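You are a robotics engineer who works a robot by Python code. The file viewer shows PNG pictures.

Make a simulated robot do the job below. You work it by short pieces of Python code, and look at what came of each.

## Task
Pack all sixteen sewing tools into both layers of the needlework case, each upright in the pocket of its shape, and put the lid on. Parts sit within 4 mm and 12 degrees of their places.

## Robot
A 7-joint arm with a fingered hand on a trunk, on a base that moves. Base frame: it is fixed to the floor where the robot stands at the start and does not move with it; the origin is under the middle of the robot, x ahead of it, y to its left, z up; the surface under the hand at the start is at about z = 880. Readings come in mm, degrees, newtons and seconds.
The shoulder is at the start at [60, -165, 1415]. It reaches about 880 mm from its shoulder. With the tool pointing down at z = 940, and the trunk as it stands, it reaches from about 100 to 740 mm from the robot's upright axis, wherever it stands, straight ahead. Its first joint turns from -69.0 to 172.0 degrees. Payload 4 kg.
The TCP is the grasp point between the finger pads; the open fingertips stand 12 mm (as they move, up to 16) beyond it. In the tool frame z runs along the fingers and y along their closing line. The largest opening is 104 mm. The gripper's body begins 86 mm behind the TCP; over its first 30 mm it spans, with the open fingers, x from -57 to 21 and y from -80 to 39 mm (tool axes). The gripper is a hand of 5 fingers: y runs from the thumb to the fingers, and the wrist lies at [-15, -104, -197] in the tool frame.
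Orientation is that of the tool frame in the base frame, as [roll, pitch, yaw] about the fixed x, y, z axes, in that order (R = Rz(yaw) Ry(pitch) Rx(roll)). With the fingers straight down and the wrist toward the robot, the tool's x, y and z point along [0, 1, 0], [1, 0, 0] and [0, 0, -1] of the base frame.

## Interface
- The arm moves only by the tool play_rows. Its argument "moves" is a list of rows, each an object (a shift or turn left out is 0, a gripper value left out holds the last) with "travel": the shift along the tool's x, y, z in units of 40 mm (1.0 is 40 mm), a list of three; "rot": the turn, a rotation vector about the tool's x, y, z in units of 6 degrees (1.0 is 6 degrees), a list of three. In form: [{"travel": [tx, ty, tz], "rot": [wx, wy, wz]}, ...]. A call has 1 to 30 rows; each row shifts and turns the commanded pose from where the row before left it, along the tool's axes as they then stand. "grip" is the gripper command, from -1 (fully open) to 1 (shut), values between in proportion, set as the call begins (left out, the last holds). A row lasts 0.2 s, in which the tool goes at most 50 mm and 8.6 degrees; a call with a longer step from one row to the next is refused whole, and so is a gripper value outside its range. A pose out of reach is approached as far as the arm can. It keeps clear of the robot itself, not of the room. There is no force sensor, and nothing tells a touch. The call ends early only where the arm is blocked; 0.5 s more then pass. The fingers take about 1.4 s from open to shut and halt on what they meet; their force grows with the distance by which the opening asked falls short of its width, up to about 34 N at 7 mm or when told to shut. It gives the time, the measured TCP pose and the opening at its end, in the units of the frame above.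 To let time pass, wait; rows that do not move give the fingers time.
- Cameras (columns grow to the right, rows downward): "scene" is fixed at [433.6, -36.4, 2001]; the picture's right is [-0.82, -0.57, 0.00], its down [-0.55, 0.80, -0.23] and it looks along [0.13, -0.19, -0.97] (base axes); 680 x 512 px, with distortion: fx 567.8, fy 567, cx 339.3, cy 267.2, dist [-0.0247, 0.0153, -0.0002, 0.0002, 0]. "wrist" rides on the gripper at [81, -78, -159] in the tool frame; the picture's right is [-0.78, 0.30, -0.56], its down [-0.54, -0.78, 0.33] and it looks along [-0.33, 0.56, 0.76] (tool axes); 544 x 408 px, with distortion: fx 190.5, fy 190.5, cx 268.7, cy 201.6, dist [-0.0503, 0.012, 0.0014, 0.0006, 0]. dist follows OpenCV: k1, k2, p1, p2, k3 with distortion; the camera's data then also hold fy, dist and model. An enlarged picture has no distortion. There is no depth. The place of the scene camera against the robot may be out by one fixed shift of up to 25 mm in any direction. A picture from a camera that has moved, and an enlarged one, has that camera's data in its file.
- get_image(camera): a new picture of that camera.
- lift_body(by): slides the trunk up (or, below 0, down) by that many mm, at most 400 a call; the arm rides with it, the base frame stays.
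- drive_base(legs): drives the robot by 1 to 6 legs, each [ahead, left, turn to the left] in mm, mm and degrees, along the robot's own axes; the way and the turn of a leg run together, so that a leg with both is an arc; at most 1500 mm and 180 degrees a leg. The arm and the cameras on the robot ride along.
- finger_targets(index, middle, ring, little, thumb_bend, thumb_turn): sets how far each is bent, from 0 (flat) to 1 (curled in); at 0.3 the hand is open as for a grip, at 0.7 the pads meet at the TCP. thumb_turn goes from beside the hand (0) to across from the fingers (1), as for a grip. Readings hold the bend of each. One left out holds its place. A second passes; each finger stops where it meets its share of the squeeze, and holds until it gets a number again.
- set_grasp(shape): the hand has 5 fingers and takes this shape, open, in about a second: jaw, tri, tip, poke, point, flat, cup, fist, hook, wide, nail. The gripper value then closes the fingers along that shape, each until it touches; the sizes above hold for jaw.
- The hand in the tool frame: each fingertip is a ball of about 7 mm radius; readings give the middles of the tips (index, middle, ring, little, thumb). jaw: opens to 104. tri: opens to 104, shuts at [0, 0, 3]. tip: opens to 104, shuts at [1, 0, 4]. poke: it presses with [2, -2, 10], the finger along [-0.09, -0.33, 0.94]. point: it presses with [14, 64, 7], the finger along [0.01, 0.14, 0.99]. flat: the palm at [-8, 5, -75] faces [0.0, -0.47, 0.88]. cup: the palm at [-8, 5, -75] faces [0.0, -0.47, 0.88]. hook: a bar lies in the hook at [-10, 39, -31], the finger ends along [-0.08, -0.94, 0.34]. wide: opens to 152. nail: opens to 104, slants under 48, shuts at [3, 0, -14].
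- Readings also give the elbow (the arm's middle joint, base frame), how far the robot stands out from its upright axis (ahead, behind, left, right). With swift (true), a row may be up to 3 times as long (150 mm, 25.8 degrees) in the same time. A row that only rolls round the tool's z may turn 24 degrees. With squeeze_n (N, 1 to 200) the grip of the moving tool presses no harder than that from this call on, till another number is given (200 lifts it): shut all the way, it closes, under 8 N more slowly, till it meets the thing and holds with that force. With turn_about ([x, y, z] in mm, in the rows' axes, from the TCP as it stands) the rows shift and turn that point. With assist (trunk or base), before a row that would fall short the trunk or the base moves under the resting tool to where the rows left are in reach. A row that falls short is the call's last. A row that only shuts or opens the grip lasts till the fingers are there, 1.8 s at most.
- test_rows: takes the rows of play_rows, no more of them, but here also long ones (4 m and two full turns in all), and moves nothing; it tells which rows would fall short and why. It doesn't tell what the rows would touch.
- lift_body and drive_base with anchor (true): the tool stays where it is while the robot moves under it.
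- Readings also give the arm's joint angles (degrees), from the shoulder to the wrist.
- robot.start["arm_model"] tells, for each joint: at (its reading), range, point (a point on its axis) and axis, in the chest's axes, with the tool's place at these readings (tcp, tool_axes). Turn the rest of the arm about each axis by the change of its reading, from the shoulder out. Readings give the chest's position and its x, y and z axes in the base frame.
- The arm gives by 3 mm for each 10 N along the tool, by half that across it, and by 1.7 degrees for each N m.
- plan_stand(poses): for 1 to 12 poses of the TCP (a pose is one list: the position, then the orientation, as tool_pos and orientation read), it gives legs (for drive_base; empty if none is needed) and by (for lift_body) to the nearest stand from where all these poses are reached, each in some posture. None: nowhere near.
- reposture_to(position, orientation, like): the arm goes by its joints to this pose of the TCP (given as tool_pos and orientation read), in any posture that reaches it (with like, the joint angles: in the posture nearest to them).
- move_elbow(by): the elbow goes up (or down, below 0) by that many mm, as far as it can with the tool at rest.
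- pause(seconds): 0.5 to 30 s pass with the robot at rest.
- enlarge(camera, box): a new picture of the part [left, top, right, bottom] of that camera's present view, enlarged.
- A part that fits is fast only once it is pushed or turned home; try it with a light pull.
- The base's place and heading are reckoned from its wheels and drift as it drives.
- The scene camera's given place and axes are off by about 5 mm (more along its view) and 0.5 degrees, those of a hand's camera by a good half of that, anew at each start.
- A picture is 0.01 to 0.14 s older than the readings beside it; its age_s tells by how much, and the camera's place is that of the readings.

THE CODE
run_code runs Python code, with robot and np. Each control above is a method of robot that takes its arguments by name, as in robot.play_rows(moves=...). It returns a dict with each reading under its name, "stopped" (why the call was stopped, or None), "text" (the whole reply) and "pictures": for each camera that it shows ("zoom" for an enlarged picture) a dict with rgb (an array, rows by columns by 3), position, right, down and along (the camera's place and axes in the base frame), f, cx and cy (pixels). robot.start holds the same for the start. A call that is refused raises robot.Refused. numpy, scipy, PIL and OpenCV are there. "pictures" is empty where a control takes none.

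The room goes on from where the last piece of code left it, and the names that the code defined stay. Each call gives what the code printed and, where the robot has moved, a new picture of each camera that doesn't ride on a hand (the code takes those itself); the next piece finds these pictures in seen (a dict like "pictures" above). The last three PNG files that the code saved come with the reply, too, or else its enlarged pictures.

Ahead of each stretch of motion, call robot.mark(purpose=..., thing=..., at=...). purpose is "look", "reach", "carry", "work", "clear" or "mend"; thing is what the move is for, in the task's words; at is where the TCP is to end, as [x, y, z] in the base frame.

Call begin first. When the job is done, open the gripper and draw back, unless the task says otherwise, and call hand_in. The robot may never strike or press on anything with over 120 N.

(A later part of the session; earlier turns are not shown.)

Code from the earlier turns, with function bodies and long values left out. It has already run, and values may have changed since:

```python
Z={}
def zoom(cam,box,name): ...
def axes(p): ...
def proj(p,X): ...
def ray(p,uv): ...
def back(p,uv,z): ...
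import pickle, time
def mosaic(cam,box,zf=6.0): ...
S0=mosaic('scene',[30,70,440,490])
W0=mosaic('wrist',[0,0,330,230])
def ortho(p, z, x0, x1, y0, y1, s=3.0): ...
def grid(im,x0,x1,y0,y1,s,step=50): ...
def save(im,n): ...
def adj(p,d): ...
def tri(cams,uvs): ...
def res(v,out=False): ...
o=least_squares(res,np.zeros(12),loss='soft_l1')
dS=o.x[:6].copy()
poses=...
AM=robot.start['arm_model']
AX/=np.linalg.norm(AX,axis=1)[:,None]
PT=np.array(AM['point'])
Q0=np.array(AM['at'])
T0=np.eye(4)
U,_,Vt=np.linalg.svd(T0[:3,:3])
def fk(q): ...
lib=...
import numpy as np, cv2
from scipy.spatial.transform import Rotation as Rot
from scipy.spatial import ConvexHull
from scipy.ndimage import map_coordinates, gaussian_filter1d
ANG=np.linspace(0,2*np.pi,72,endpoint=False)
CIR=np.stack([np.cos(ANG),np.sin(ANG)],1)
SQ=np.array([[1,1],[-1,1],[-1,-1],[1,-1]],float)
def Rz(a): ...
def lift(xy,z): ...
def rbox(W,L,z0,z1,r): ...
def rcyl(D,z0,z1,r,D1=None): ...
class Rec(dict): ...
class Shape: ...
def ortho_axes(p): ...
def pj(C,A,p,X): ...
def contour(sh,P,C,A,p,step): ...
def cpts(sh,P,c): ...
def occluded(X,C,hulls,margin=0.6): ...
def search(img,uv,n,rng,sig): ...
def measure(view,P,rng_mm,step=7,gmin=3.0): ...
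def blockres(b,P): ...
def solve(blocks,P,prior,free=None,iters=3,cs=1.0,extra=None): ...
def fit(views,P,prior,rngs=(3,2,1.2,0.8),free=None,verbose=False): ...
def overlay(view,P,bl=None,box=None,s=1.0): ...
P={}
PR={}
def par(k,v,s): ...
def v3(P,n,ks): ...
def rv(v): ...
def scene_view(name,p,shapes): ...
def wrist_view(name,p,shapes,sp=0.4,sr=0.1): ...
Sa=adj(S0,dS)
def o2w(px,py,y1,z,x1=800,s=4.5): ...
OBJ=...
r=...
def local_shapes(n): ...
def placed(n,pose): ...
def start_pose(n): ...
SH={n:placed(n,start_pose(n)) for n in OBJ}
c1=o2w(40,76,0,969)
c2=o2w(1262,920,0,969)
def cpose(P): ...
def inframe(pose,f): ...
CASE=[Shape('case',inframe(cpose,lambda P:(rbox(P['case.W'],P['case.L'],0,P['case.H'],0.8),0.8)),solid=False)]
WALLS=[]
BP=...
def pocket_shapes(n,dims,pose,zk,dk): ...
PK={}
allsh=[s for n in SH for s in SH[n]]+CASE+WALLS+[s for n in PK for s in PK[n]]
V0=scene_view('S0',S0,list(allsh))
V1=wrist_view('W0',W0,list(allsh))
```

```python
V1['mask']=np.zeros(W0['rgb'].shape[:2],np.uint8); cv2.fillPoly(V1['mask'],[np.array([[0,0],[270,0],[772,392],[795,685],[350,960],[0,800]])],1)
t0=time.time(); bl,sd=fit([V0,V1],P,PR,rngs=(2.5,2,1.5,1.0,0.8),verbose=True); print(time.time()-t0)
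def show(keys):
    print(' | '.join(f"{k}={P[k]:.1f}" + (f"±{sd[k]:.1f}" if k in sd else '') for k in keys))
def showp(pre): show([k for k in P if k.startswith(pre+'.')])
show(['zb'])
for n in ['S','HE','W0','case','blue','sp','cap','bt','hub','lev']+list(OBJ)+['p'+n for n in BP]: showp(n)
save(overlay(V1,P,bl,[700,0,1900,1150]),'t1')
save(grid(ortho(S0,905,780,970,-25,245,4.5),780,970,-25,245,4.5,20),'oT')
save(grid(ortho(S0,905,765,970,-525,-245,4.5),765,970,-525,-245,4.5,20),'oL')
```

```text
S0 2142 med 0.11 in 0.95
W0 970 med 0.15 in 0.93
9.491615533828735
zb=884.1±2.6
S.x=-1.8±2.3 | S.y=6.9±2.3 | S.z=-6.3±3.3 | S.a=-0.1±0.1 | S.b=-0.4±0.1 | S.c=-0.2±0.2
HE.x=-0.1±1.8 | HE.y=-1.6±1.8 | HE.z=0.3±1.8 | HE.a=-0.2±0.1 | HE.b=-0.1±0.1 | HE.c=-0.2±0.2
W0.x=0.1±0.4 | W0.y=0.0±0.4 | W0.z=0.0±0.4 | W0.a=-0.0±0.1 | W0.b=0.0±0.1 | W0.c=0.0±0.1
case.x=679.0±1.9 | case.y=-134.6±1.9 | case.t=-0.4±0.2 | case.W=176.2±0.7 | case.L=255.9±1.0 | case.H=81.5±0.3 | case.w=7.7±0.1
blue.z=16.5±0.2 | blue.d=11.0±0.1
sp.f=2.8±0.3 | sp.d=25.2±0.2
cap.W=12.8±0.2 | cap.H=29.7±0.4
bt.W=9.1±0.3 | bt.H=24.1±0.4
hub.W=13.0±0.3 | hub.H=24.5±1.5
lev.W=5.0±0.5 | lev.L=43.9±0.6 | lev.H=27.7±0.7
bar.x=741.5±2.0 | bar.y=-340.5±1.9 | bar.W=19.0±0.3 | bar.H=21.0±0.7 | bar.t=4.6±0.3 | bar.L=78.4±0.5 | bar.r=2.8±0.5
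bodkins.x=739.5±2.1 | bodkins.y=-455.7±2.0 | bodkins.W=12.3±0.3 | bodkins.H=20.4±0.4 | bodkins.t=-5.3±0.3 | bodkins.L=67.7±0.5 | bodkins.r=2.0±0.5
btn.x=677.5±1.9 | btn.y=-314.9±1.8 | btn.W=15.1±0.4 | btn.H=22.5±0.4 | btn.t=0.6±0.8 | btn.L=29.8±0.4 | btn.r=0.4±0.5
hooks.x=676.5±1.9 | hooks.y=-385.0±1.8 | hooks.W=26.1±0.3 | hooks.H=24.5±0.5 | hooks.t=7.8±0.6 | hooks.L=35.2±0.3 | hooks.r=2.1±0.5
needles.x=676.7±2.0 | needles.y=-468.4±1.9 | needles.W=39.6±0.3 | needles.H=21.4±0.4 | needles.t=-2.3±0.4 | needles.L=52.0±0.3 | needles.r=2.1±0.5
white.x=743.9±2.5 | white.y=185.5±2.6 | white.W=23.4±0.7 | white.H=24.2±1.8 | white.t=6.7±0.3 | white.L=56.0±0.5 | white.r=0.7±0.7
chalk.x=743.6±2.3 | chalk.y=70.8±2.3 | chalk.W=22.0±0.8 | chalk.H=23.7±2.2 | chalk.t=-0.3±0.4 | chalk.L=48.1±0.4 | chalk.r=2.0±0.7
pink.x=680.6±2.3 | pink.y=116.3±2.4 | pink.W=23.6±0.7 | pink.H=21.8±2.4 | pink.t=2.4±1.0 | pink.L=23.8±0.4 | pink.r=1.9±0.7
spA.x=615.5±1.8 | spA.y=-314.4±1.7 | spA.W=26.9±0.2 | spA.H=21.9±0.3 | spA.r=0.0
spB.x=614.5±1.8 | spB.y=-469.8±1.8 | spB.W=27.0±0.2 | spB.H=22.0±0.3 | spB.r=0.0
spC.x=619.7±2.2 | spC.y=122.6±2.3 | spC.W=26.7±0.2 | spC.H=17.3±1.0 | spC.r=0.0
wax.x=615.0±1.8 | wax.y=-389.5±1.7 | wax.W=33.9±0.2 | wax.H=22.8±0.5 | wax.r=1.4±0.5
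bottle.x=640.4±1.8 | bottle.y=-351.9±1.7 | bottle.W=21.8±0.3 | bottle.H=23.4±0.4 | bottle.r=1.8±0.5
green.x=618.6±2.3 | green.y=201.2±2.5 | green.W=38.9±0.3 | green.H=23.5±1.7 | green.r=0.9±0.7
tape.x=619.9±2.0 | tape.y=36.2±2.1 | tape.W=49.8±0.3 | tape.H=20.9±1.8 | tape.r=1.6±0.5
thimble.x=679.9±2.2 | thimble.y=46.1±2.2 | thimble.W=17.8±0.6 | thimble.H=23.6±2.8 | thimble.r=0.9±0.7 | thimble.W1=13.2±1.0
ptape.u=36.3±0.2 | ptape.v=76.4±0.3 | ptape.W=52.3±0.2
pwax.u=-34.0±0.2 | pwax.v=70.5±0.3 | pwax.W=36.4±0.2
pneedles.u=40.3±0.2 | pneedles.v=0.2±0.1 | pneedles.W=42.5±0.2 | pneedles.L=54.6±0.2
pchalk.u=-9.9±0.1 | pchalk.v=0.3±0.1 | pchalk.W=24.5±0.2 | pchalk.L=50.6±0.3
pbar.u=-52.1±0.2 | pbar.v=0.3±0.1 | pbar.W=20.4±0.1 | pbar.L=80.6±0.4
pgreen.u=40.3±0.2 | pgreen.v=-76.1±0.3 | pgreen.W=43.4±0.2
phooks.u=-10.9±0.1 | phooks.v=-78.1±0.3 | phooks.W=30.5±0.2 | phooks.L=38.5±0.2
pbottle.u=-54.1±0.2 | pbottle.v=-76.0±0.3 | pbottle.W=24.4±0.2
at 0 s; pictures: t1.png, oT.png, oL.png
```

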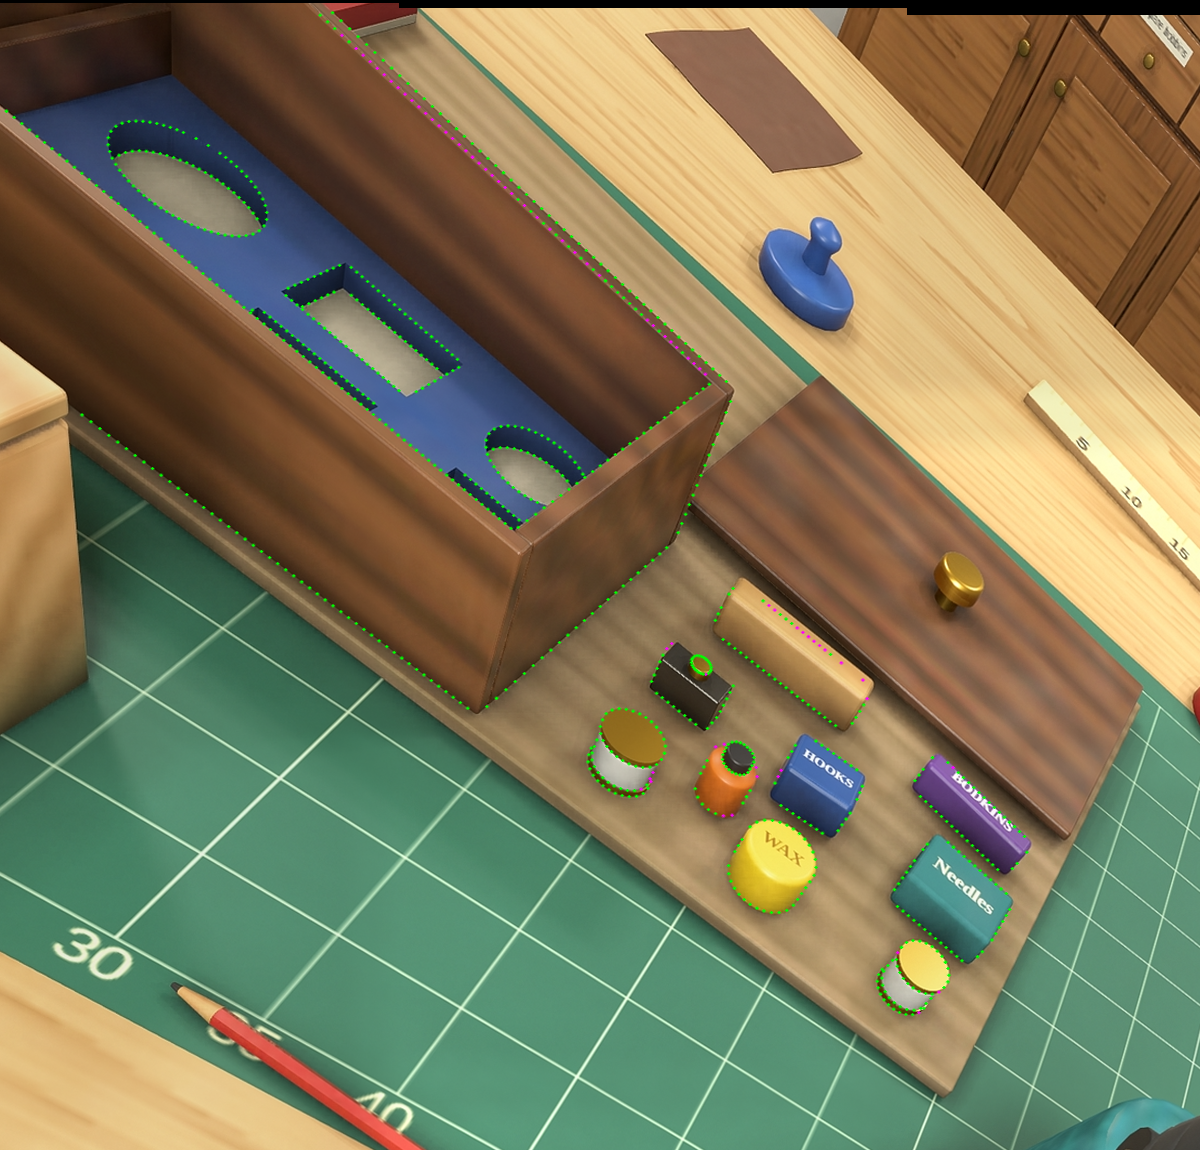

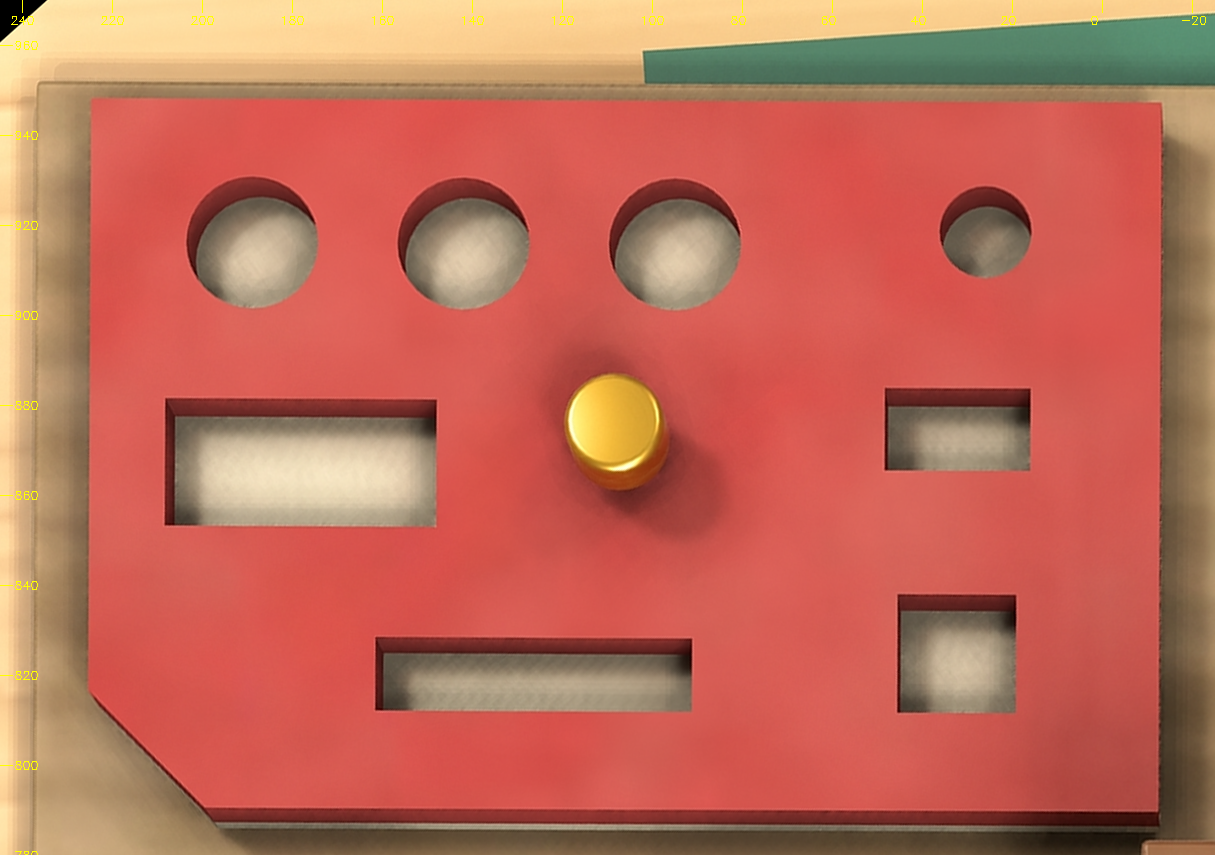

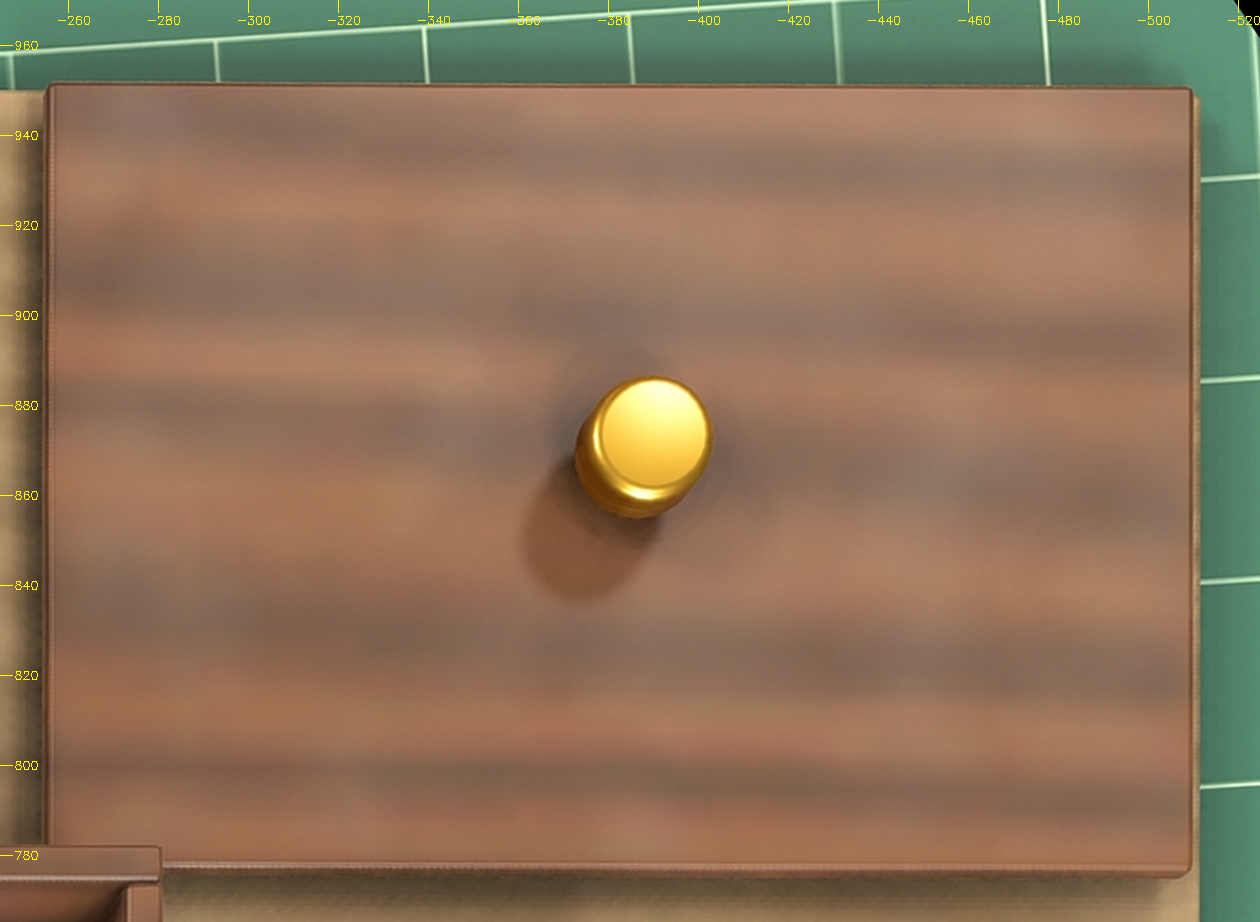

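```python
for i,k in enumerate('xyzabc'): dS[i]=P['S.'+k]
Sa=adj(S0,dS); zb=P['zb']
zt=zb+15
cs=[o2w(px,py,245,zt,970) for px,py in [(91,99),(1162,103),(1159,812),(205,808),(89,691)]]
print(np.round(cs,1))
cen=(cs[0]+cs[2])/2
par('tray.x',cen[0],8); par('tray.y',cen[1],8); par('tray.t',-0.4,2); par('tray.W',157.6,2); par('tray.L',237.6,2); par('tray.H',15,3); par('tray.d',11,1); par('tray.c',26,2)
def tpose(P): return Rz(P['tray.t']),np.array([P['tray.x'],P['tray.y'],P['zb']])
def trayxy(P):
    a,b,c=P['tray.W']/2,P['tray.L']/2,P['tray.c']; return np.array([[a,b],[a,-b],[-a,-b],[-a,b-c],[-a+c,b]])
TP={'sp1':((252,243),(29.4,)),'sp2':((463,244),(29.4,)),'sp3':((675,245),(29.4,)),'thimble':((986,232),(20.4,)),'white':((301,463),(28.4,60.4)),'btn':((958,430),(18.4,32.4)),'pink':((957,654),(26.4,26.4)),'bodkins':((534,675),(16.4,70.4))}
for n,((px,py),dims) in TP.items():
    X=o2w(px,py,245,zt,970); R,t=tpose(P); l=R.T@(X-t); par('p'+n+'.u',l[0],5); par('p'+n+'.v',l[1],5); par('p'+n+'.W',dims[0],1.5)
    if len(dims)>1: par('p'+n+'.L',dims[1],1.5)
par('tk.W',22,2); par('tk.H',37,5); par('tk.h',10,3); par('tk.u',0,2); par('tk.v',0,2)
def tray_shapes(pose):
    body=Shape('tray',inframe(pose,lambda P:(np.r_[lift(trayxy(P),0),lift(trayxy(P),P['tray.H'])],0)),solid=False)
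    top=Shape('traytop',inframe(pose,lambda P:(lift(trayxy(P),P['tray.H']),0)),solid=False)
    kn=Shape('tk',inframe(pose,lambda P:(rcyl(P['tk.W'],P['tk.H']-P['tk.h'],P['tk.H'],1.5)+[P['tk.u'],P['tk.v'],0],1.5)))
    out=[body,top,kn]
    for n,(_,dims) in TP.items(): out+=pocket_shapes(n,dims,pose,'tray.H','tray.d')
    return out
TRAY=tray_shapes(tpose)
cl=[o2w(px,py,-245,zb+14,970) for px,py in [(47,83),(1192,88),(1191,867)]]; print(np.round(cl,1)); cen=(cl[0]+cl[2])/2
par('lid.x',cen[0],8); par('lid.y',cen[1],8); par('lid.t',-0.4,2); par('lid.W',176,2); par('lid.L',256,2); par('lid.H',14,3); par('lid.h',6,2)
par('lk.W',26,2); par('lk.H',36,5); par('lk.h',10,3); par('lk.u',0,1); par('lk.v',0,1)
def lpose(P): return Rz(P['lid.t']),np.array([P['lid.x'],P['lid.y'],P['zb']])
def lid_shapes(pose):
    return [Shape('lid',inframe(pose,lambda P:(rbox(P['lid.W'],P['lid.L'],P['lid.H']-P['lid.h'],P['lid.H'],1),1)),w=0.5),
            Shape('lk',inframe(pose,lambda P:(rcyl(P['lk.W'],P['lk.H']-P['lk.h'],P['lk.H'],1.5)+[P['lk.u'],P['lk.v'],0],1.5)))]
LID=lid_shapes(lpose)
P['bar.H']=24; P['bar.W']=18; P['spC.H']=22; P['bodkins.W']=14; P['bodkins.H']=22; P['btn.W']=16;P['hooks.W']=28; P['white.W']=26; P['white.L']=58;P['white.H']=22; P['green.W']=41
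for n in ['bar','bodkins','needles','hooks','chalk','wax','bottle','green','tape']+['btn','white','pink','thimble']:
    PR[n+'.W']=(round(P['p'+n+'.W']-2.4),0.25); P[n+'.W']=PR[n+'.W'][0]
    if OBJ[n][1]=='box': PR[n+'.L']=(round(P['p'+n+'.L']-2.4),0.25); P[n+'.L']=PR[n+'.L'][0]
PR['spC.H']=(22,0.3)
V0['shapes']+=TRAY+LID; V1['shapes']+=LID
bl,sd=fit([V0,V1],P,PR,rngs=(2.5,2,1.5,1.0,0.8),verbose=True)
for n in ['S','tray','tk','lid','lk']+list(OBJ)+['p'+n for n in TP]: showp(n)
save(overlay(V1,P,bl,[1250,350,1900,1100],1.5),'t1'); save(overlay(V0,P,bl,[50,1100,1450,2450],1),'t2');save(overlay(V0,P,bl,[950,30,2350,1100],1),'t3')
```

```text
[[955.5 228.3 899.1]
 [954.1 -10.2 899.1]
 [795.7  -9.1 899.1]
 [797.2 203.2 899.1]
 [823.3 229.  899.1]]
[[ 958.5 -253.5  898.1]
 [ 956.8 -509.2  898.1]
 [ 782.5 -507.9  898.1]]
S0 3485 med 0.09 in 0.95
W0 1173 med 0.15 in 0.93
S.x=-0.4±2.1 | S.y=7.4±1.9 | S.z=-3.9±2.5 | S.a=-0.1±0.1 | S.b=-0.3±0.1 | S.c=-0.2±0.2
tray.x=877.4±2.1 | tray.y=111.2±2.1 | tray.t=-0.4±0.2 | tray.W=158.9±0.3 | tray.L=239.1±0.5 | tray.H=13.9±0.3 | tray.d=10.0±0.2 | tray.c=26.4±0.2
tk.W=19.5±0.4 | tk.H=35.6±3.4 | tk.h=6.5±1.4 | tk.u=-0.4±1.4 | tk.v=-0.1±0.5
lid.x=872.1±1.7 | lid.y=-382.0±2.0 | lid.t=-0.3±0.2 | lid.W=175.1±0.4 | lid.L=256.5±0.5 | lid.H=12.4±0.4 | lid.h=2.5±0.4
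lk.W=26.6±0.4 | lk.H=34.2±0.5 | lk.h=11.7±0.7 | lk.u=-0.3±0.3 | lk.v=0.8±0.2
bar.x=741.7±1.6 | bar.y=-340.6±1.8 | bar.W=18.0±0.2 | bar.H=25.5±0.3 | bar.t=4.6±0.3 | bar.L=78.1±0.2 | bar.r=3.0±0.4
bodkins.x=740.6±1.7 | bodkins.y=-456.2±1.8 | bodkins.W=13.6±0.2 | bodkins.H=20.3±0.4 | bodkins.t=-5.1±0.4 | bodkins.L=68.1±0.2 | bodkins.r=2.9±0.4
btn.x=678.4±1.6 | btn.y=-314.9±1.7 | btn.W=15.9±0.2 | btn.H=22.5±0.4 | btn.t=0.6±1.0 | btn.L=30.0±0.2 | btn.r=0.7±0.4
hooks.x=678.0±1.6 | hooks.y=-385.3±1.7 | hooks.W=27.9±0.2 | hooks.H=23.4±0.5 | hooks.t=7.6±0.6 | hooks.L=35.9±0.2 | hooks.r=2.4±0.4
needles.x=677.4±1.7 | needles.y=-468.9±1.7 | needles.W=39.8±0.2 | needles.H=21.4±0.4 | needles.t=-2.3±0.4 | needles.L=52.1±0.2 | needles.r=2.2±0.4
white.x=745.7±2.1 | white.y=187.7±2.0 | white.W=25.9±0.2 | white.H=17.6±1.1 | white.t=6.7±0.3 | white.L=57.8±0.2 | white.r=1.3±0.6
chalk.x=744.4±1.9 | chalk.y=71.9±1.9 | chalk.W=22.0±0.2 | chalk.H=23.9±1.2 | chalk.t=-0.3±0.4 | chalk.L=48.1±0.2 | chalk.r=1.9±0.6
pink.x=681.4±2.0 | pink.y=117.6±1.8 | pink.W=24.0±0.2 | pink.H=21.0±1.4 | pink.t=2.4±1.0 | pink.L=24.0±0.2 | pink.r=2.1±0.6
spA.x=616.1±1.5 | spA.y=-314.5±1.6 | spA.W=27.0±0.2 | spA.H=22.0±0.3 | spA.r=0.0
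spB.x=615.1±1.6 | spB.y=-470.4±1.6 | spB.W=27.0±0.2 | spB.H=22.0±0.3 | spB.r=0.0
spC.x=619.3±2.0 | spC.y=123.2±1.8 | spC.W=26.5±0.2 | spC.H=22.0±0.3 | spC.r=0.0
wax.x=615.5±1.6 | wax.y=-389.8±1.6 | wax.W=34.0±0.2 | wax.H=22.8±0.5 | wax.r=1.4±0.5
bottle.x=641.0±1.6 | bottle.y=-352.1±1.6 | bottle.W=21.9±0.2 | bottle.H=23.4±0.4 | bottle.r=1.8±0.5
green.x=619.6±2.1 | green.y=203.4±1.8 | green.W=40.9±0.2 | green.H=17.5±1.5 | green.r=1.2±0.7
tape.x=620.4±1.8 | tape.y=37.2±1.7 | tape.W=50.0±0.2 | tape.H=20.7±1.5 | tape.r=1.5±0.5
thimble.x=680.6±1.9 | thimble.y=47.1±1.8 | thimble.W=18.0±0.2 | thimble.H=23.6±2.7 | thimble.r=0.9±0.7 | thimble.W1=13.2±1.0
psp1.u=47.3±0.1 | psp1.v=83.4±0.2 | psp1.W=29.4±0.1
psp2.u=47.2±0.1 | psp2.v=36.2±0.1 | psp2.W=29.5±0.2
psp3.u=47.2±0.1 | psp3.v=-11.1±0.1 | psp3.W=29.5±0.2
pthimble.u=50.3±0.2 | pthimble.v=-80.5±0.2 | pthimble.W=20.5±0.2
pwhite.u=-2.0±0.1 | pwhite.v=72.3±0.2 | pwhite.W=28.5±0.1 | pwhite.L=60.6±0.2
pbtn.u=6.0±0.1 | pbtn.v=-74.4±0.2 | pbtn.W=18.5±0.2 | pbtn.L=32.5±0.3
ppink.u=-44.2±0.1 | ppink.v=-74.4±0.2 | ppink.W=26.5±0.2 | ppink.L=26.5±0.2
pbodkins.u=-49.3±0.1 | pbodkins.v=20.1±0.1 | pbodkins.W=16.5±0.1 | pbodkins.L=70.7±0.3
at 0 s; pictures: t1.png, t2.png, t3.png
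```

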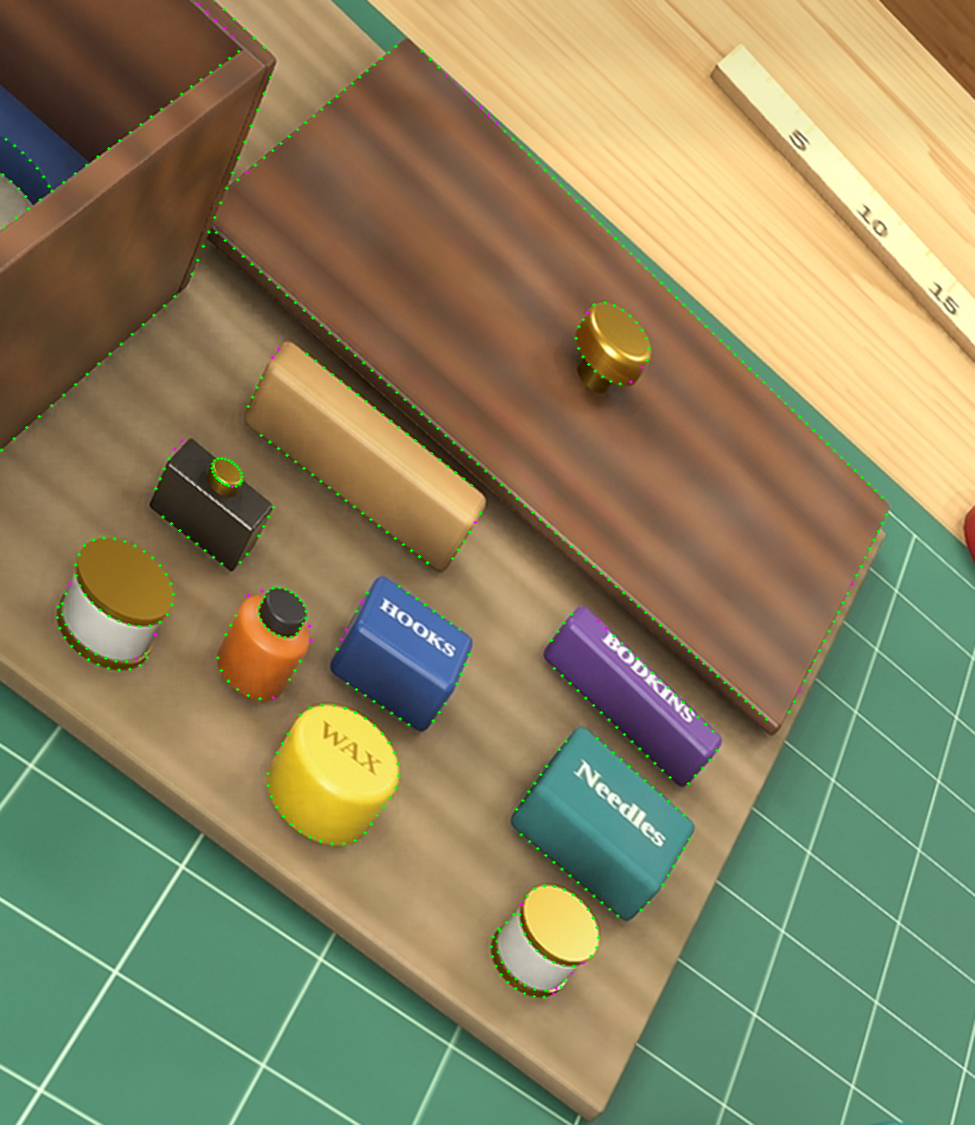

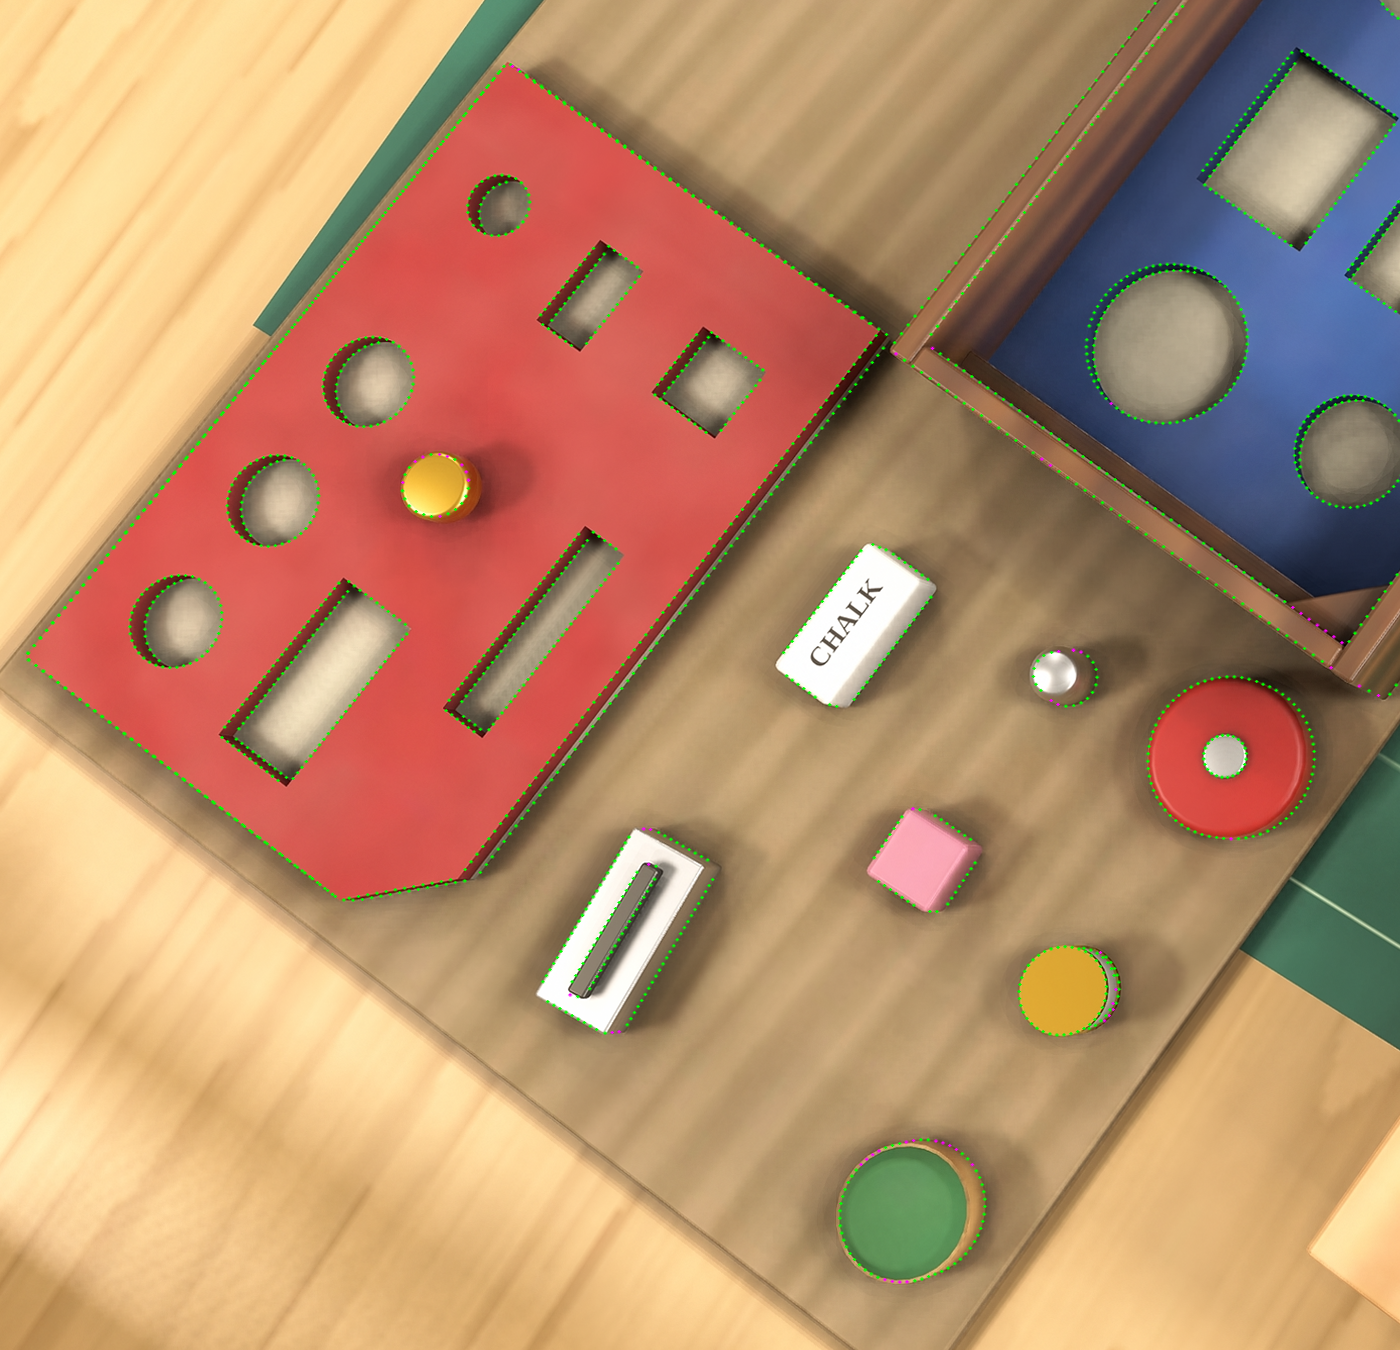

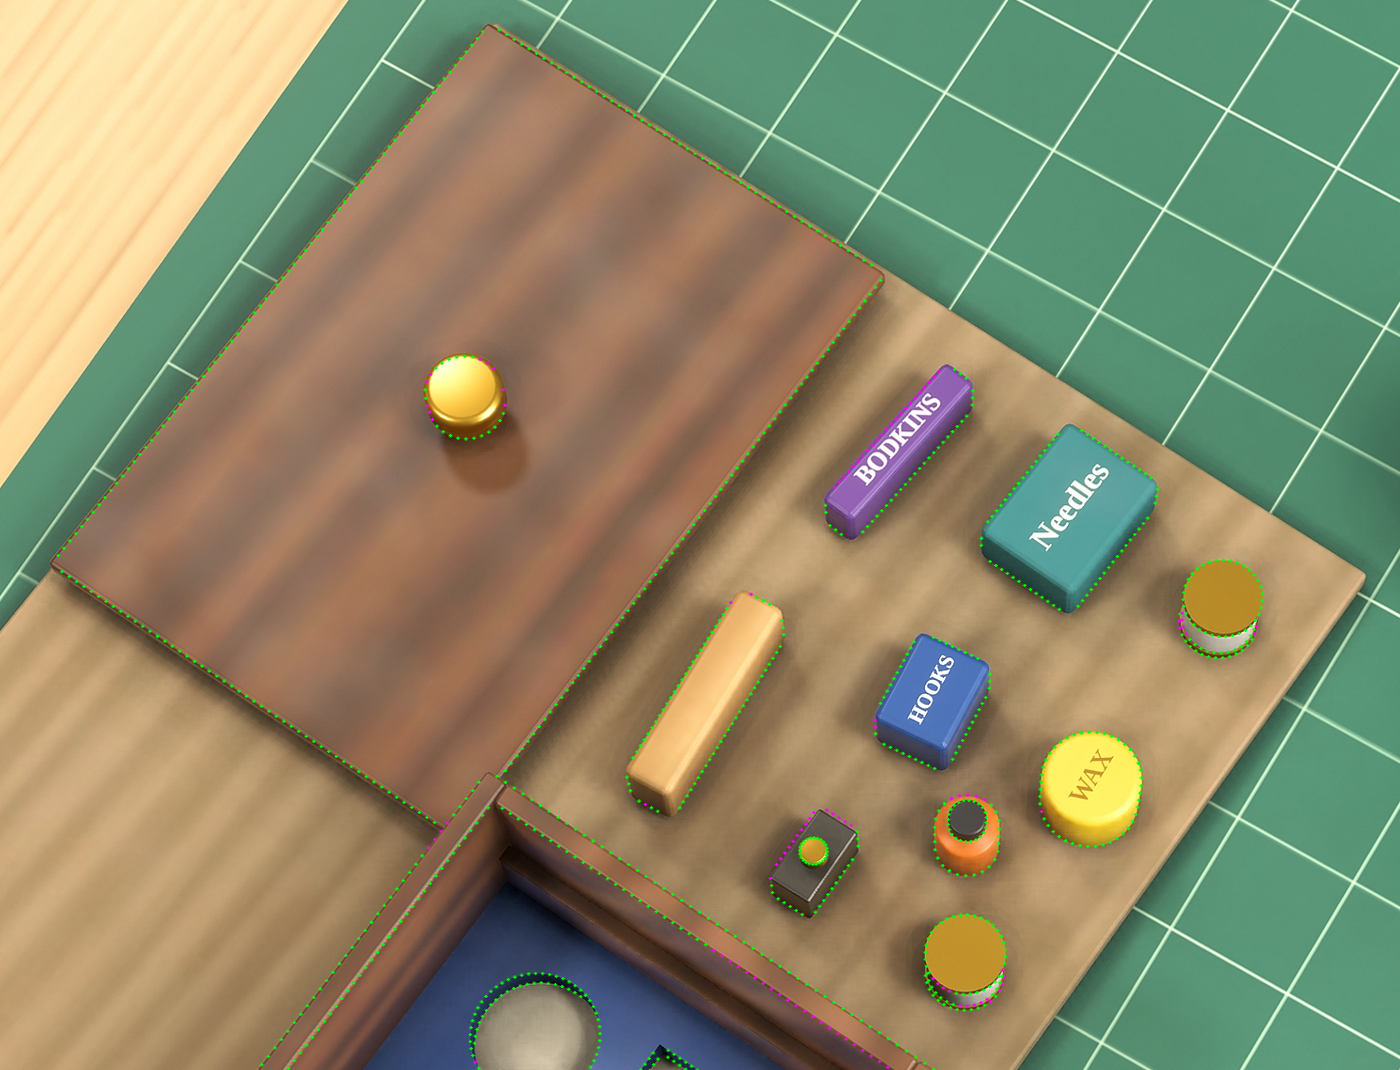

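```python
sH0=mosaic('scene',[525,150,680,285]); wH0=mosaic('wrist',[225,140,410,320],4.0)
robot.mark(purpose='reach',thing='sewing tools',at=[287,-483,1133])
r=robot.set_grasp(shape='tip'); print(r['text'])
LAST=r
sH1=mosaic('scene',[525,150,680,285]); wH1=mosaic('wrist',[225,140,410,320],4.0)
save(sH1['rgb'],'t1'); save(wH1['rgb'],'t2'); save(wH0['rgb'],'t3')
print(sH1['rgb'].shape,wH1['rgb'].shape)
```

```text
t: 0.9
tool_pos: [286.8, -483.9, 1133.1]
orientation: [-180.0, -0.1, 90.1]
gripper_width: 103.2
shape: tip
bend: [0.31, 0.9, 0.92, 0.92, 0.3, 0.97]
fingertips: [[1.3, 57.7, 2.5], [-9.4, -3.3, -42.5], [-25.1, -8.9, -49.7], [-36.6, -8.9, -54.8], [0.3, -58.6, 2.0]]
joint angles: [-26.8, 32.6, 61.3, 120.7, 64.2, -89.9, -21.1]
elbow: [-55.3, -363.3, 1162.8]
trunk travel left (down, up): [-910.0, 0.0]
robot x, y, heading: [1.5, 2.4, 0.1]
stands out: [354.0, 240.0, 240.0, 548.0]
chest position: [-0.7, -5.5, 1414.4]
chest axes: [[1.0, 0.0, -0.0001], [0.0, 1.0, 0.0037], [0.0001, -0.0037, 1.0]]
(822, 943, 3) (747, 765, 3)
at 1 s; pictures: scene, t1.png, t2.png, t3.png
```

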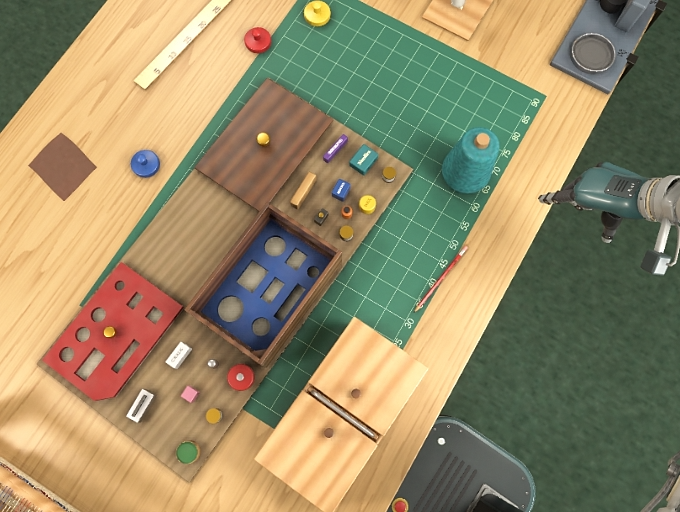

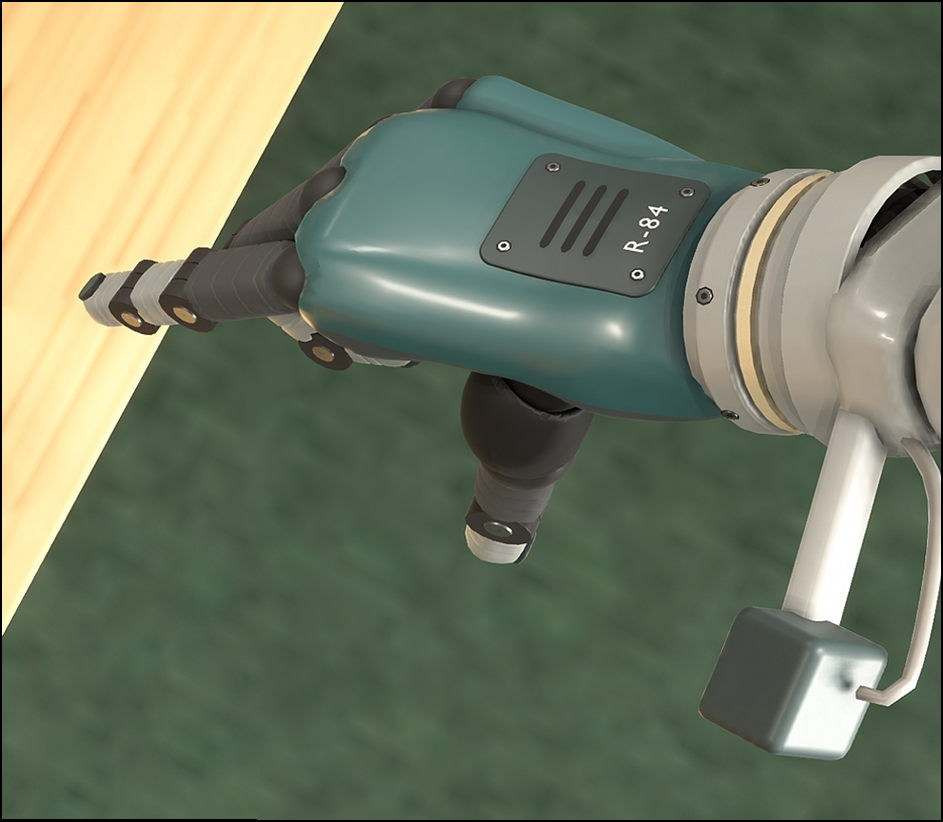

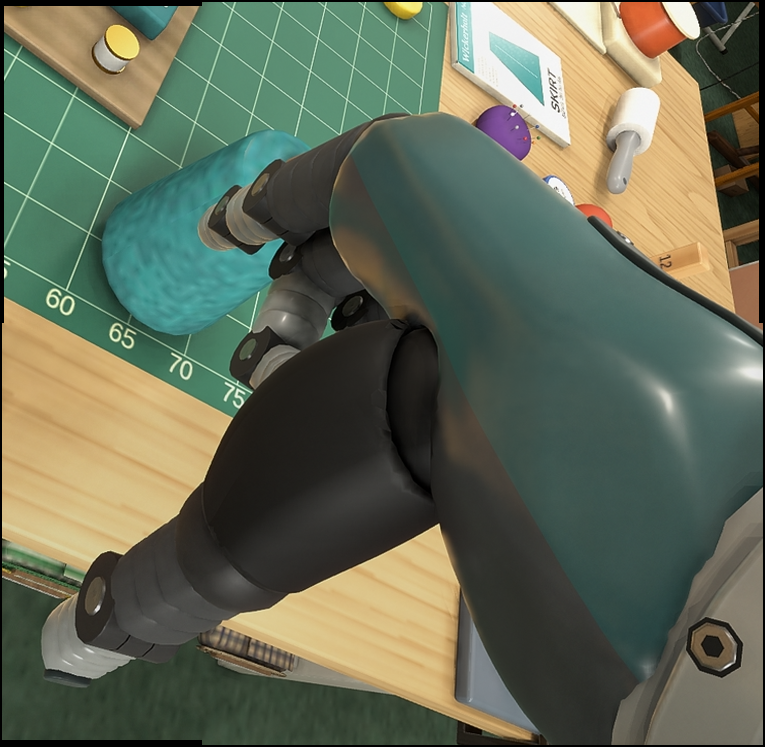

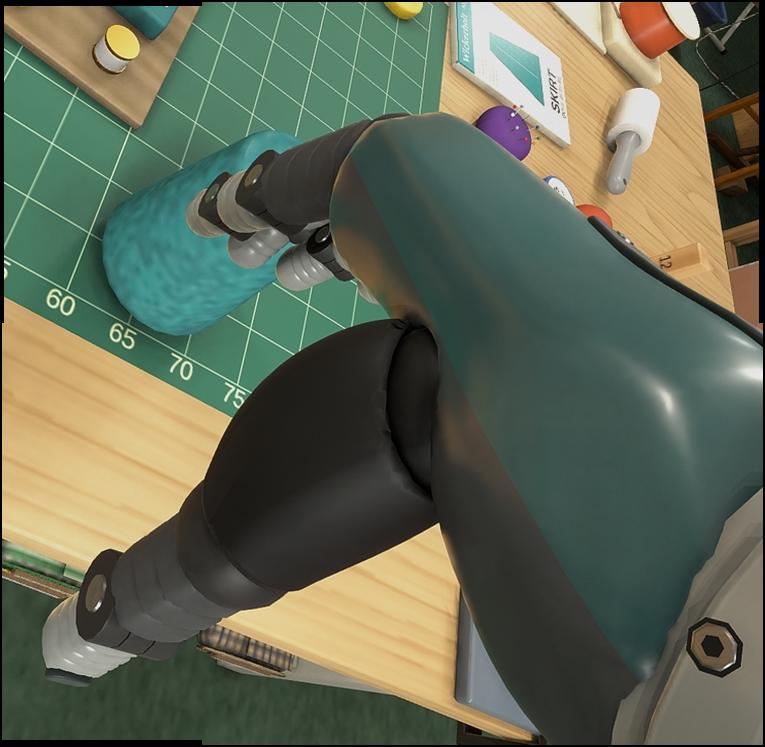

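```python
def RT(r):
    return Rot.from_euler('xyz',r['orientation'],degrees=True).as_matrix(),np.array(r['tool_pos'],float)
def asview(view):
    C,A=view['cam'](P); q=dict(view['p']); q['position']=C; q['right'],q['down'],q['along']=A; return q
sh=asview(scene_view('tmp',sH1,[])); wh=asview(wrist_view('tmpw',wH1,[]))
R,t=RT(LAST)
for n,(a,b) in dict(iPIP=((185,314),(260,185)),iDIP=((131,318),(220,213)),tIP=((498,529),(95,596)),mDIP=((323,353),(248,350)),screw=((730,414),(714,646)),ttip=((497,545),(75,648)),itip=((106,305),(222,228))).items():
    X=tri([sh,wh],[a,b]); print(n,(R.T@(X-t)).round(1),(proj(sh,X)-a).round(1),(proj(wh,X)-b).round(1))
for i,f in enumerate(LAST['fingertips']):
    X=R@np.array(f)+t; print(i,proj(sh,X).round(),proj(wh,X).round())
print('cam in tool',R.T@(np.array(wH1['position'])-t), (ortho_axes(wH1)@R).round(4))
```

```text
iPIP [ 12.3  45.7 -31.9] [ 0.4 -0.6] [-0.7 -0.2]
iDIP [ 7.  53.7 -5. ] [ 0.4 -0.6] [-0.7 -0.2]
tIP [  9.7 -52.2 -15.6] [ 0.5 -0.7] [-1.  -0.3]
mDIP [ -3.5   9.6 -22.5] [ 0.5 -0.6] [-0.8 -0.3]
screw [  14.9  -56.5 -127.4] [ 0. -0.] [-0.1 -0.1]
ttip [  0.3 -59.5   6.9] [ 3.4 -5.2] [-7.1 -2.1]
itip [-0.2 59.7  7.6] [ 2.7 -4. ] [-4.  -1.3]
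0 [119. 303.] [223. 223.]
1 [411. 335.] [312. 393.]
2 [473. 288.] [386. 447.]
3 [503. 246.] [443. 468.]
4 [506. 533.] [ 80. 643.]
cam in tool [  80.51252595  -77.96008024 -158.25972025] [[-0.7778  0.2947 -0.5551]
 [-0.5325 -0.7783  0.3328]
 [-0.334   0.5544  0.7623]]
at 1 s; pictures: none, as the robot has not moved
```

```python
for n,(a,b) in dict(bulge=((522,425),(300,465)),tmcp=((515,478),(235,560)),imcp=((318,272),(385,185))).items():
    X=tri([sh,wh],[a,b]); print(n,(R.T@(X-t)).round(1),(proj(sh,X)-a).round(1),(proj(wh,X)-b).round(1))
def caps(a,b,r0,r1,n):
    s=np.linspace(0,1,n)[:,None]; return np.c_[np.array(a)*(1-s)+np.array(b)*s,r0*(1-s)+r1*s]
def tipz(w): 
    return float(np.interp(w,[0,25,50,75,104],[3.5,6,7,5.5,2.3]))
def hand(w):
    yt=w/2+7; f=w/103; z=tipz(w)
    it=[1,yt,z]; pip=[4,27+19*f,-25-7*f+ (z-3)*0.4]; mcp=[10,22,-70]
    tt=[0,-yt,z]; tip_=[0,-(18+34*f),-13-3*f+(z-3)]; tm=[1,-(26+18*f),-45]; tb=[2,-(29+9*f),-62]; tc=[3,-38,-90]
    S=[caps(it,pip,7,9,7),caps(pip,mcp,9.5,11.5,6),caps(tt,tip_,7,9,4),caps(tip_,tm,9.5,12,5),caps(tm,tb,13,17,3),caps(tb,tc,17,16,4)]
    for x,pp,mm,tp in [(-11,[-11,9.6,-22.5],[-9,23,-70],[-9.4,-3.3,-42.5]),(-27,[-27,5,-27],[-27,21,-72],[-25,-9,-50]),(-42,[-42,2,-40],[-46,16,-76],[-36.6,-9,-55])]:
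        S+=[caps(pp,mm,9.5,11.5,6),caps(pp,tp,9,7.5,4)]
    for x in (9,-8,-26,-43): S.append(caps([x,20,-72],[-15+(x+17)*0.6,-40,-125],14,20,6))
    S.append(caps([-15,-50,-135],[-15,-104,-197],38,48,5)); S.append(caps([85,-85,-168],[-15,-85,-170],28,18,5))
    return np.concatenate(S)
def sd_box(X,c,h,yaw=0):
    q=np.abs((X-c)@Rz(yaw))-h; return np.linalg.norm(np.maximum(q,0),axis=-1)+np.minimum(q.max(-1),0)
def sd_cyl(X,c,Rr,hh):
    q=np.stack([np.linalg.norm(X[...,:2]-c[:2],axis=-1)-Rr,np.abs(X[...,2]-c[2])-hh],-1); return np.linalg.norm(np.maximum(q,0),axis=-1)+np.minimum(q.max(-1),0)
def obj_prims(n,pos,yaw):
    H=P[n+'.H']; c=np.array(pos)+[0,0,H/2]; out=[]
    if OBJ[n][1]=='box': out.append((n,lambda X:sd_box(X,c,np.array([P[n+'.W'],P[n+'.L'],H])/2,yaw)))
    else: out.append((n,lambda X:sd_cyl(X,c,P[n+'.W']/2,H/2)))
    ex={'bottle':'cap','btn':'bt','tape':'hub'}.get(n)
    if ex: out.append((n,lambda X:sd_cyl(X,np.array(pos)+[0,0,P[ex+'.H']/2],P[ex+'.W']/2,P[ex+'.H']/2)))
    if n=='white': out.append((n,lambda X:sd_box(X,np.array(pos)+[0,0,14],np.array([3.5,22,14]),yaw)))
    return out
def case_prims():
    R,t=cpose(P); out=[]; W,L,H,w=P['case.W'],P['case.L'],P['case.H'],8
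    for sx,sy in [(1,0),(-1,0),(0,1),(0,-1)]:
        out.append(('wall',lambda X,c=R@np.array([sx*(W-w)/2,sy*(L-w)/2,H/2])+t,h=np.array([w if sx else W,w if sy else L,H])/2:sd_box(X,c,h,P['case.t'])))
    for sy in (1,-1): out.append(('ledge',lambda X,c=R@np.array([0,sy*(L/2-w-3),LEDGE/2])+t:sd_box(X,c,np.array([W/2-1,3,LEDGE/2]),P['case.t'])))
    out.append(('corner',lambda X,c=R@np.array([-W/2+w,L/2-w,CORN/2])+t:sd_box(X,c,np.array([16,16,CORN/2]),45)))
    out.append(('sewbox',lambda X:sd_box(X,np.array([423,-22,933]),np.array([82,150,55]),-1)))
    out.append(('sewknob',lambda X:sd_box(X,np.array([423,-22,945]),np.array([75,62,65]),-1)))
    out.append(('cone',lambda X:sd_cyl(X,np.array([484,-583,960]),48,78)))
    return out
LEDGE=40; CORN=66
LOWER=list(BP); UP={'spA':'sp3','spB':'sp2','spC':'sp1','thimble':'thimble','white':'white','btn':'btn','pink':'pink','bodkins':'bodkins'}
def place_of(n):
    R,t=cpose(P)
    if n in LOWER: return R@np.array([P['p'+n+'.u'],P['p'+n+'.v'],P['blue.z']-P['blue.d']])+t
    k=UP[n]; return R@np.array([P['p'+k+'.u'],P['p'+k+'.v'],LEDGE+P['tray.H']-P['tray.d']])+t
def start_of(n): return np.array([P[n+'.x'],P[n+'.y'],P['zb']])
def toolR(yaw,lean=0,roll=0):
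    # lean>0: the hand's body leans toward tool -x ; roll about tool x
    return Rot.from_euler('xyz',[180,0,yaw],degrees=True).as_matrix()@rv([0,lean,0])@rv([roll,0,0])
def clearance(prims,Rt,t,w):
    Hs=hand(w); X=Hs[:,:3]@Rt.T+t; best=(1e9,None)
    for nm,f in prims:
        d=(f(X)-Hs[:,3]).min()
        if d<best[0]: best=(d,nm)
    return best
def gw(n,yaw):
    if OBJ[n][1]=='cyl': return P[n+'.W']
    return P[n+'.W'] if round(yaw/90)%2 else P[n+'.L']
print((toolR(90,20)@[0,0,-100]).round())
# ledge and corner heights
print([back(asview(V1),uv,z).round(1) for uv in [(868,12),(655,60)] for z in (925,930,935)])
for n in OBJ:
    pl=place_of(n); pr=case_prims(); rows=[]
    if n not in LOWER: 
        R,t=cpose(P); pr.append(('knob',lambda X,c=t+[0,0,LEDGE+18]:sd_cyl(X,c,11,18)))
    for yaw in (range(-90,271,15) if OBJ[n][1]=='cyl' else (0,90,180,270)):
        best=None; cs=[]
        for lean in (0,10,20,-10,-20,-30):
            w=gw(n,yaw); Rt=toolR(yaw,lean); t=pl+[0,0,P[n+'.H']-4.5]-Rt@[0,0,tipz(w)]
            cs.append((round(clearance(pr,Rt,t,w+8)[0]),lean))
        b=max(cs,key=lambda c:min(c[0],10)-abs(c[1])*0.05)
        if b[0]>=2: rows.append(f"{yaw}:{cs[0][0]}" + (f"({b[0]}@{b[1]})" if b[1] else ''))
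    print(n,pl.round(),' '.join(rows))
```

```text
bulge [ 10.6 -32.2 -68.7] [ 1.1 -0.8] [-1.8 -1.1]
tmcp [  8.5 -43.2 -48.8] [ 14.4 -11.4] [-22.1 -14.5]
imcp [  5.9  28.8 -70.8] [-2.  2.] [3.1 1.3]
[ -0. -34.  94.]
[array([754.3, -23.2, 925. ]), array([746.9, -28.4, 930. ]), array([739.4, -33.5, 935. ]), array([650.1, -22.8, 925. ]), array([644., -28., 930.]), array([638. , -33.2, 935. ])]
bar [ 627. -133.  888.] 0:-9(6@-30) 180:10
bodkins [ 631. -114.  927.] 0:2(15@-20) 180:19
btn [ 685. -209.  927.] 0:6 90:13 180:6 270:28
hooks [ 668. -212.  888.] 90:-11(19@-30) 270:24
needles [ 720. -134.  888.] 0:21 180:-13(18@-30)
white [678. -62. 927.] 90:24 270:13
chalk [ 670. -134.  888.] 0:17 90:23 180:37 270:28
pink [ 635. -208.  927.] 0:5(7@-10) 180:7
spA [ 727. -146.  927.] -45:3(5@10) -30:9 -15:12 0:14 15:14 30:7(10@10) 45:1(4@10) 120:0(4@-20) 135:6(10@-20) 150:5(12@-10) 165:5(11@-10) 180:5(12@-10) 195:6(13@-10) 210:8(10@-10) 225:3(4@-10)
spB [727. -98. 927.] -45:3(7@20) -30:9(12@10) -15:16 0:22 15:14 30:7(10@10) 45:1(5@20) 120:0(5@-30) 135:6(9@-20) 150:5(12@-10) 165:5(11@-10) 180:5(12@-10) 195:6(13@-10) 210:8(11@-10) 225:3(9@-30) 240:-2(2@-30)
spC [728. -51. 927.] -45:3 -30:2(3@-10) 30:2(5@20) 45:1(6@20) 120:0(2@-10) 135:5 195:0(2@-20) 210:4(9@-30) 225:3(9@-30) 240:-2(2@-30)
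wax [646. -63. 888.] -90:-4(2@-10) -75:0(9@-30) -60:2(12@-10) -45:0(10@-10) -30:-5(11@-30) -15:-7(5@-20) 0:-6(2@-10) 30:2 45:7 60:3(6@-10) 75:0(2@-10) 105:-1(5@20) 120:2(12@20) 135:7(13@10) 150:7(10@20) 165:4(6@20) 180:4 195:6 210:8 225:3(4@-10) 240:-2(2@-10) 270:-4(2@-10)
bottle [ 625. -210.  888.] 15:-8(5@-30) 30:-10(6@-30) 45:-12(3@-30) 195:-1(3@20) 210:-4(6@20)
green [ 720. -211.  888.] -60:-5(4@20) -45:-1(8@20) -30:-2(2@20) 30:2 120:-1(6@-20) 135:-7(9@-30) 150:-12(3@-30)
tape [717. -58. 888.] -45:2 45:2(6@20) 60:0(5@20) 120:4 225:-3(6@-10) 240:-8(6@-30)
thimble [ 729. -215.  927.] -45:2(6@20) -30:5(9@20) -15:4(5@10) 0:3(4@10) 15:5(6@-10) 30:5(7@10) 45:0(3@10) 120:-1(4@-30) 135:4(9@-20) 150:5(10@-20) 165:4(6@-20) 180:3 195:4 210:7 225:2(5@-20) 240:-2(2@-30)
at 1 s; pictures: none, as the robot has not moved
```

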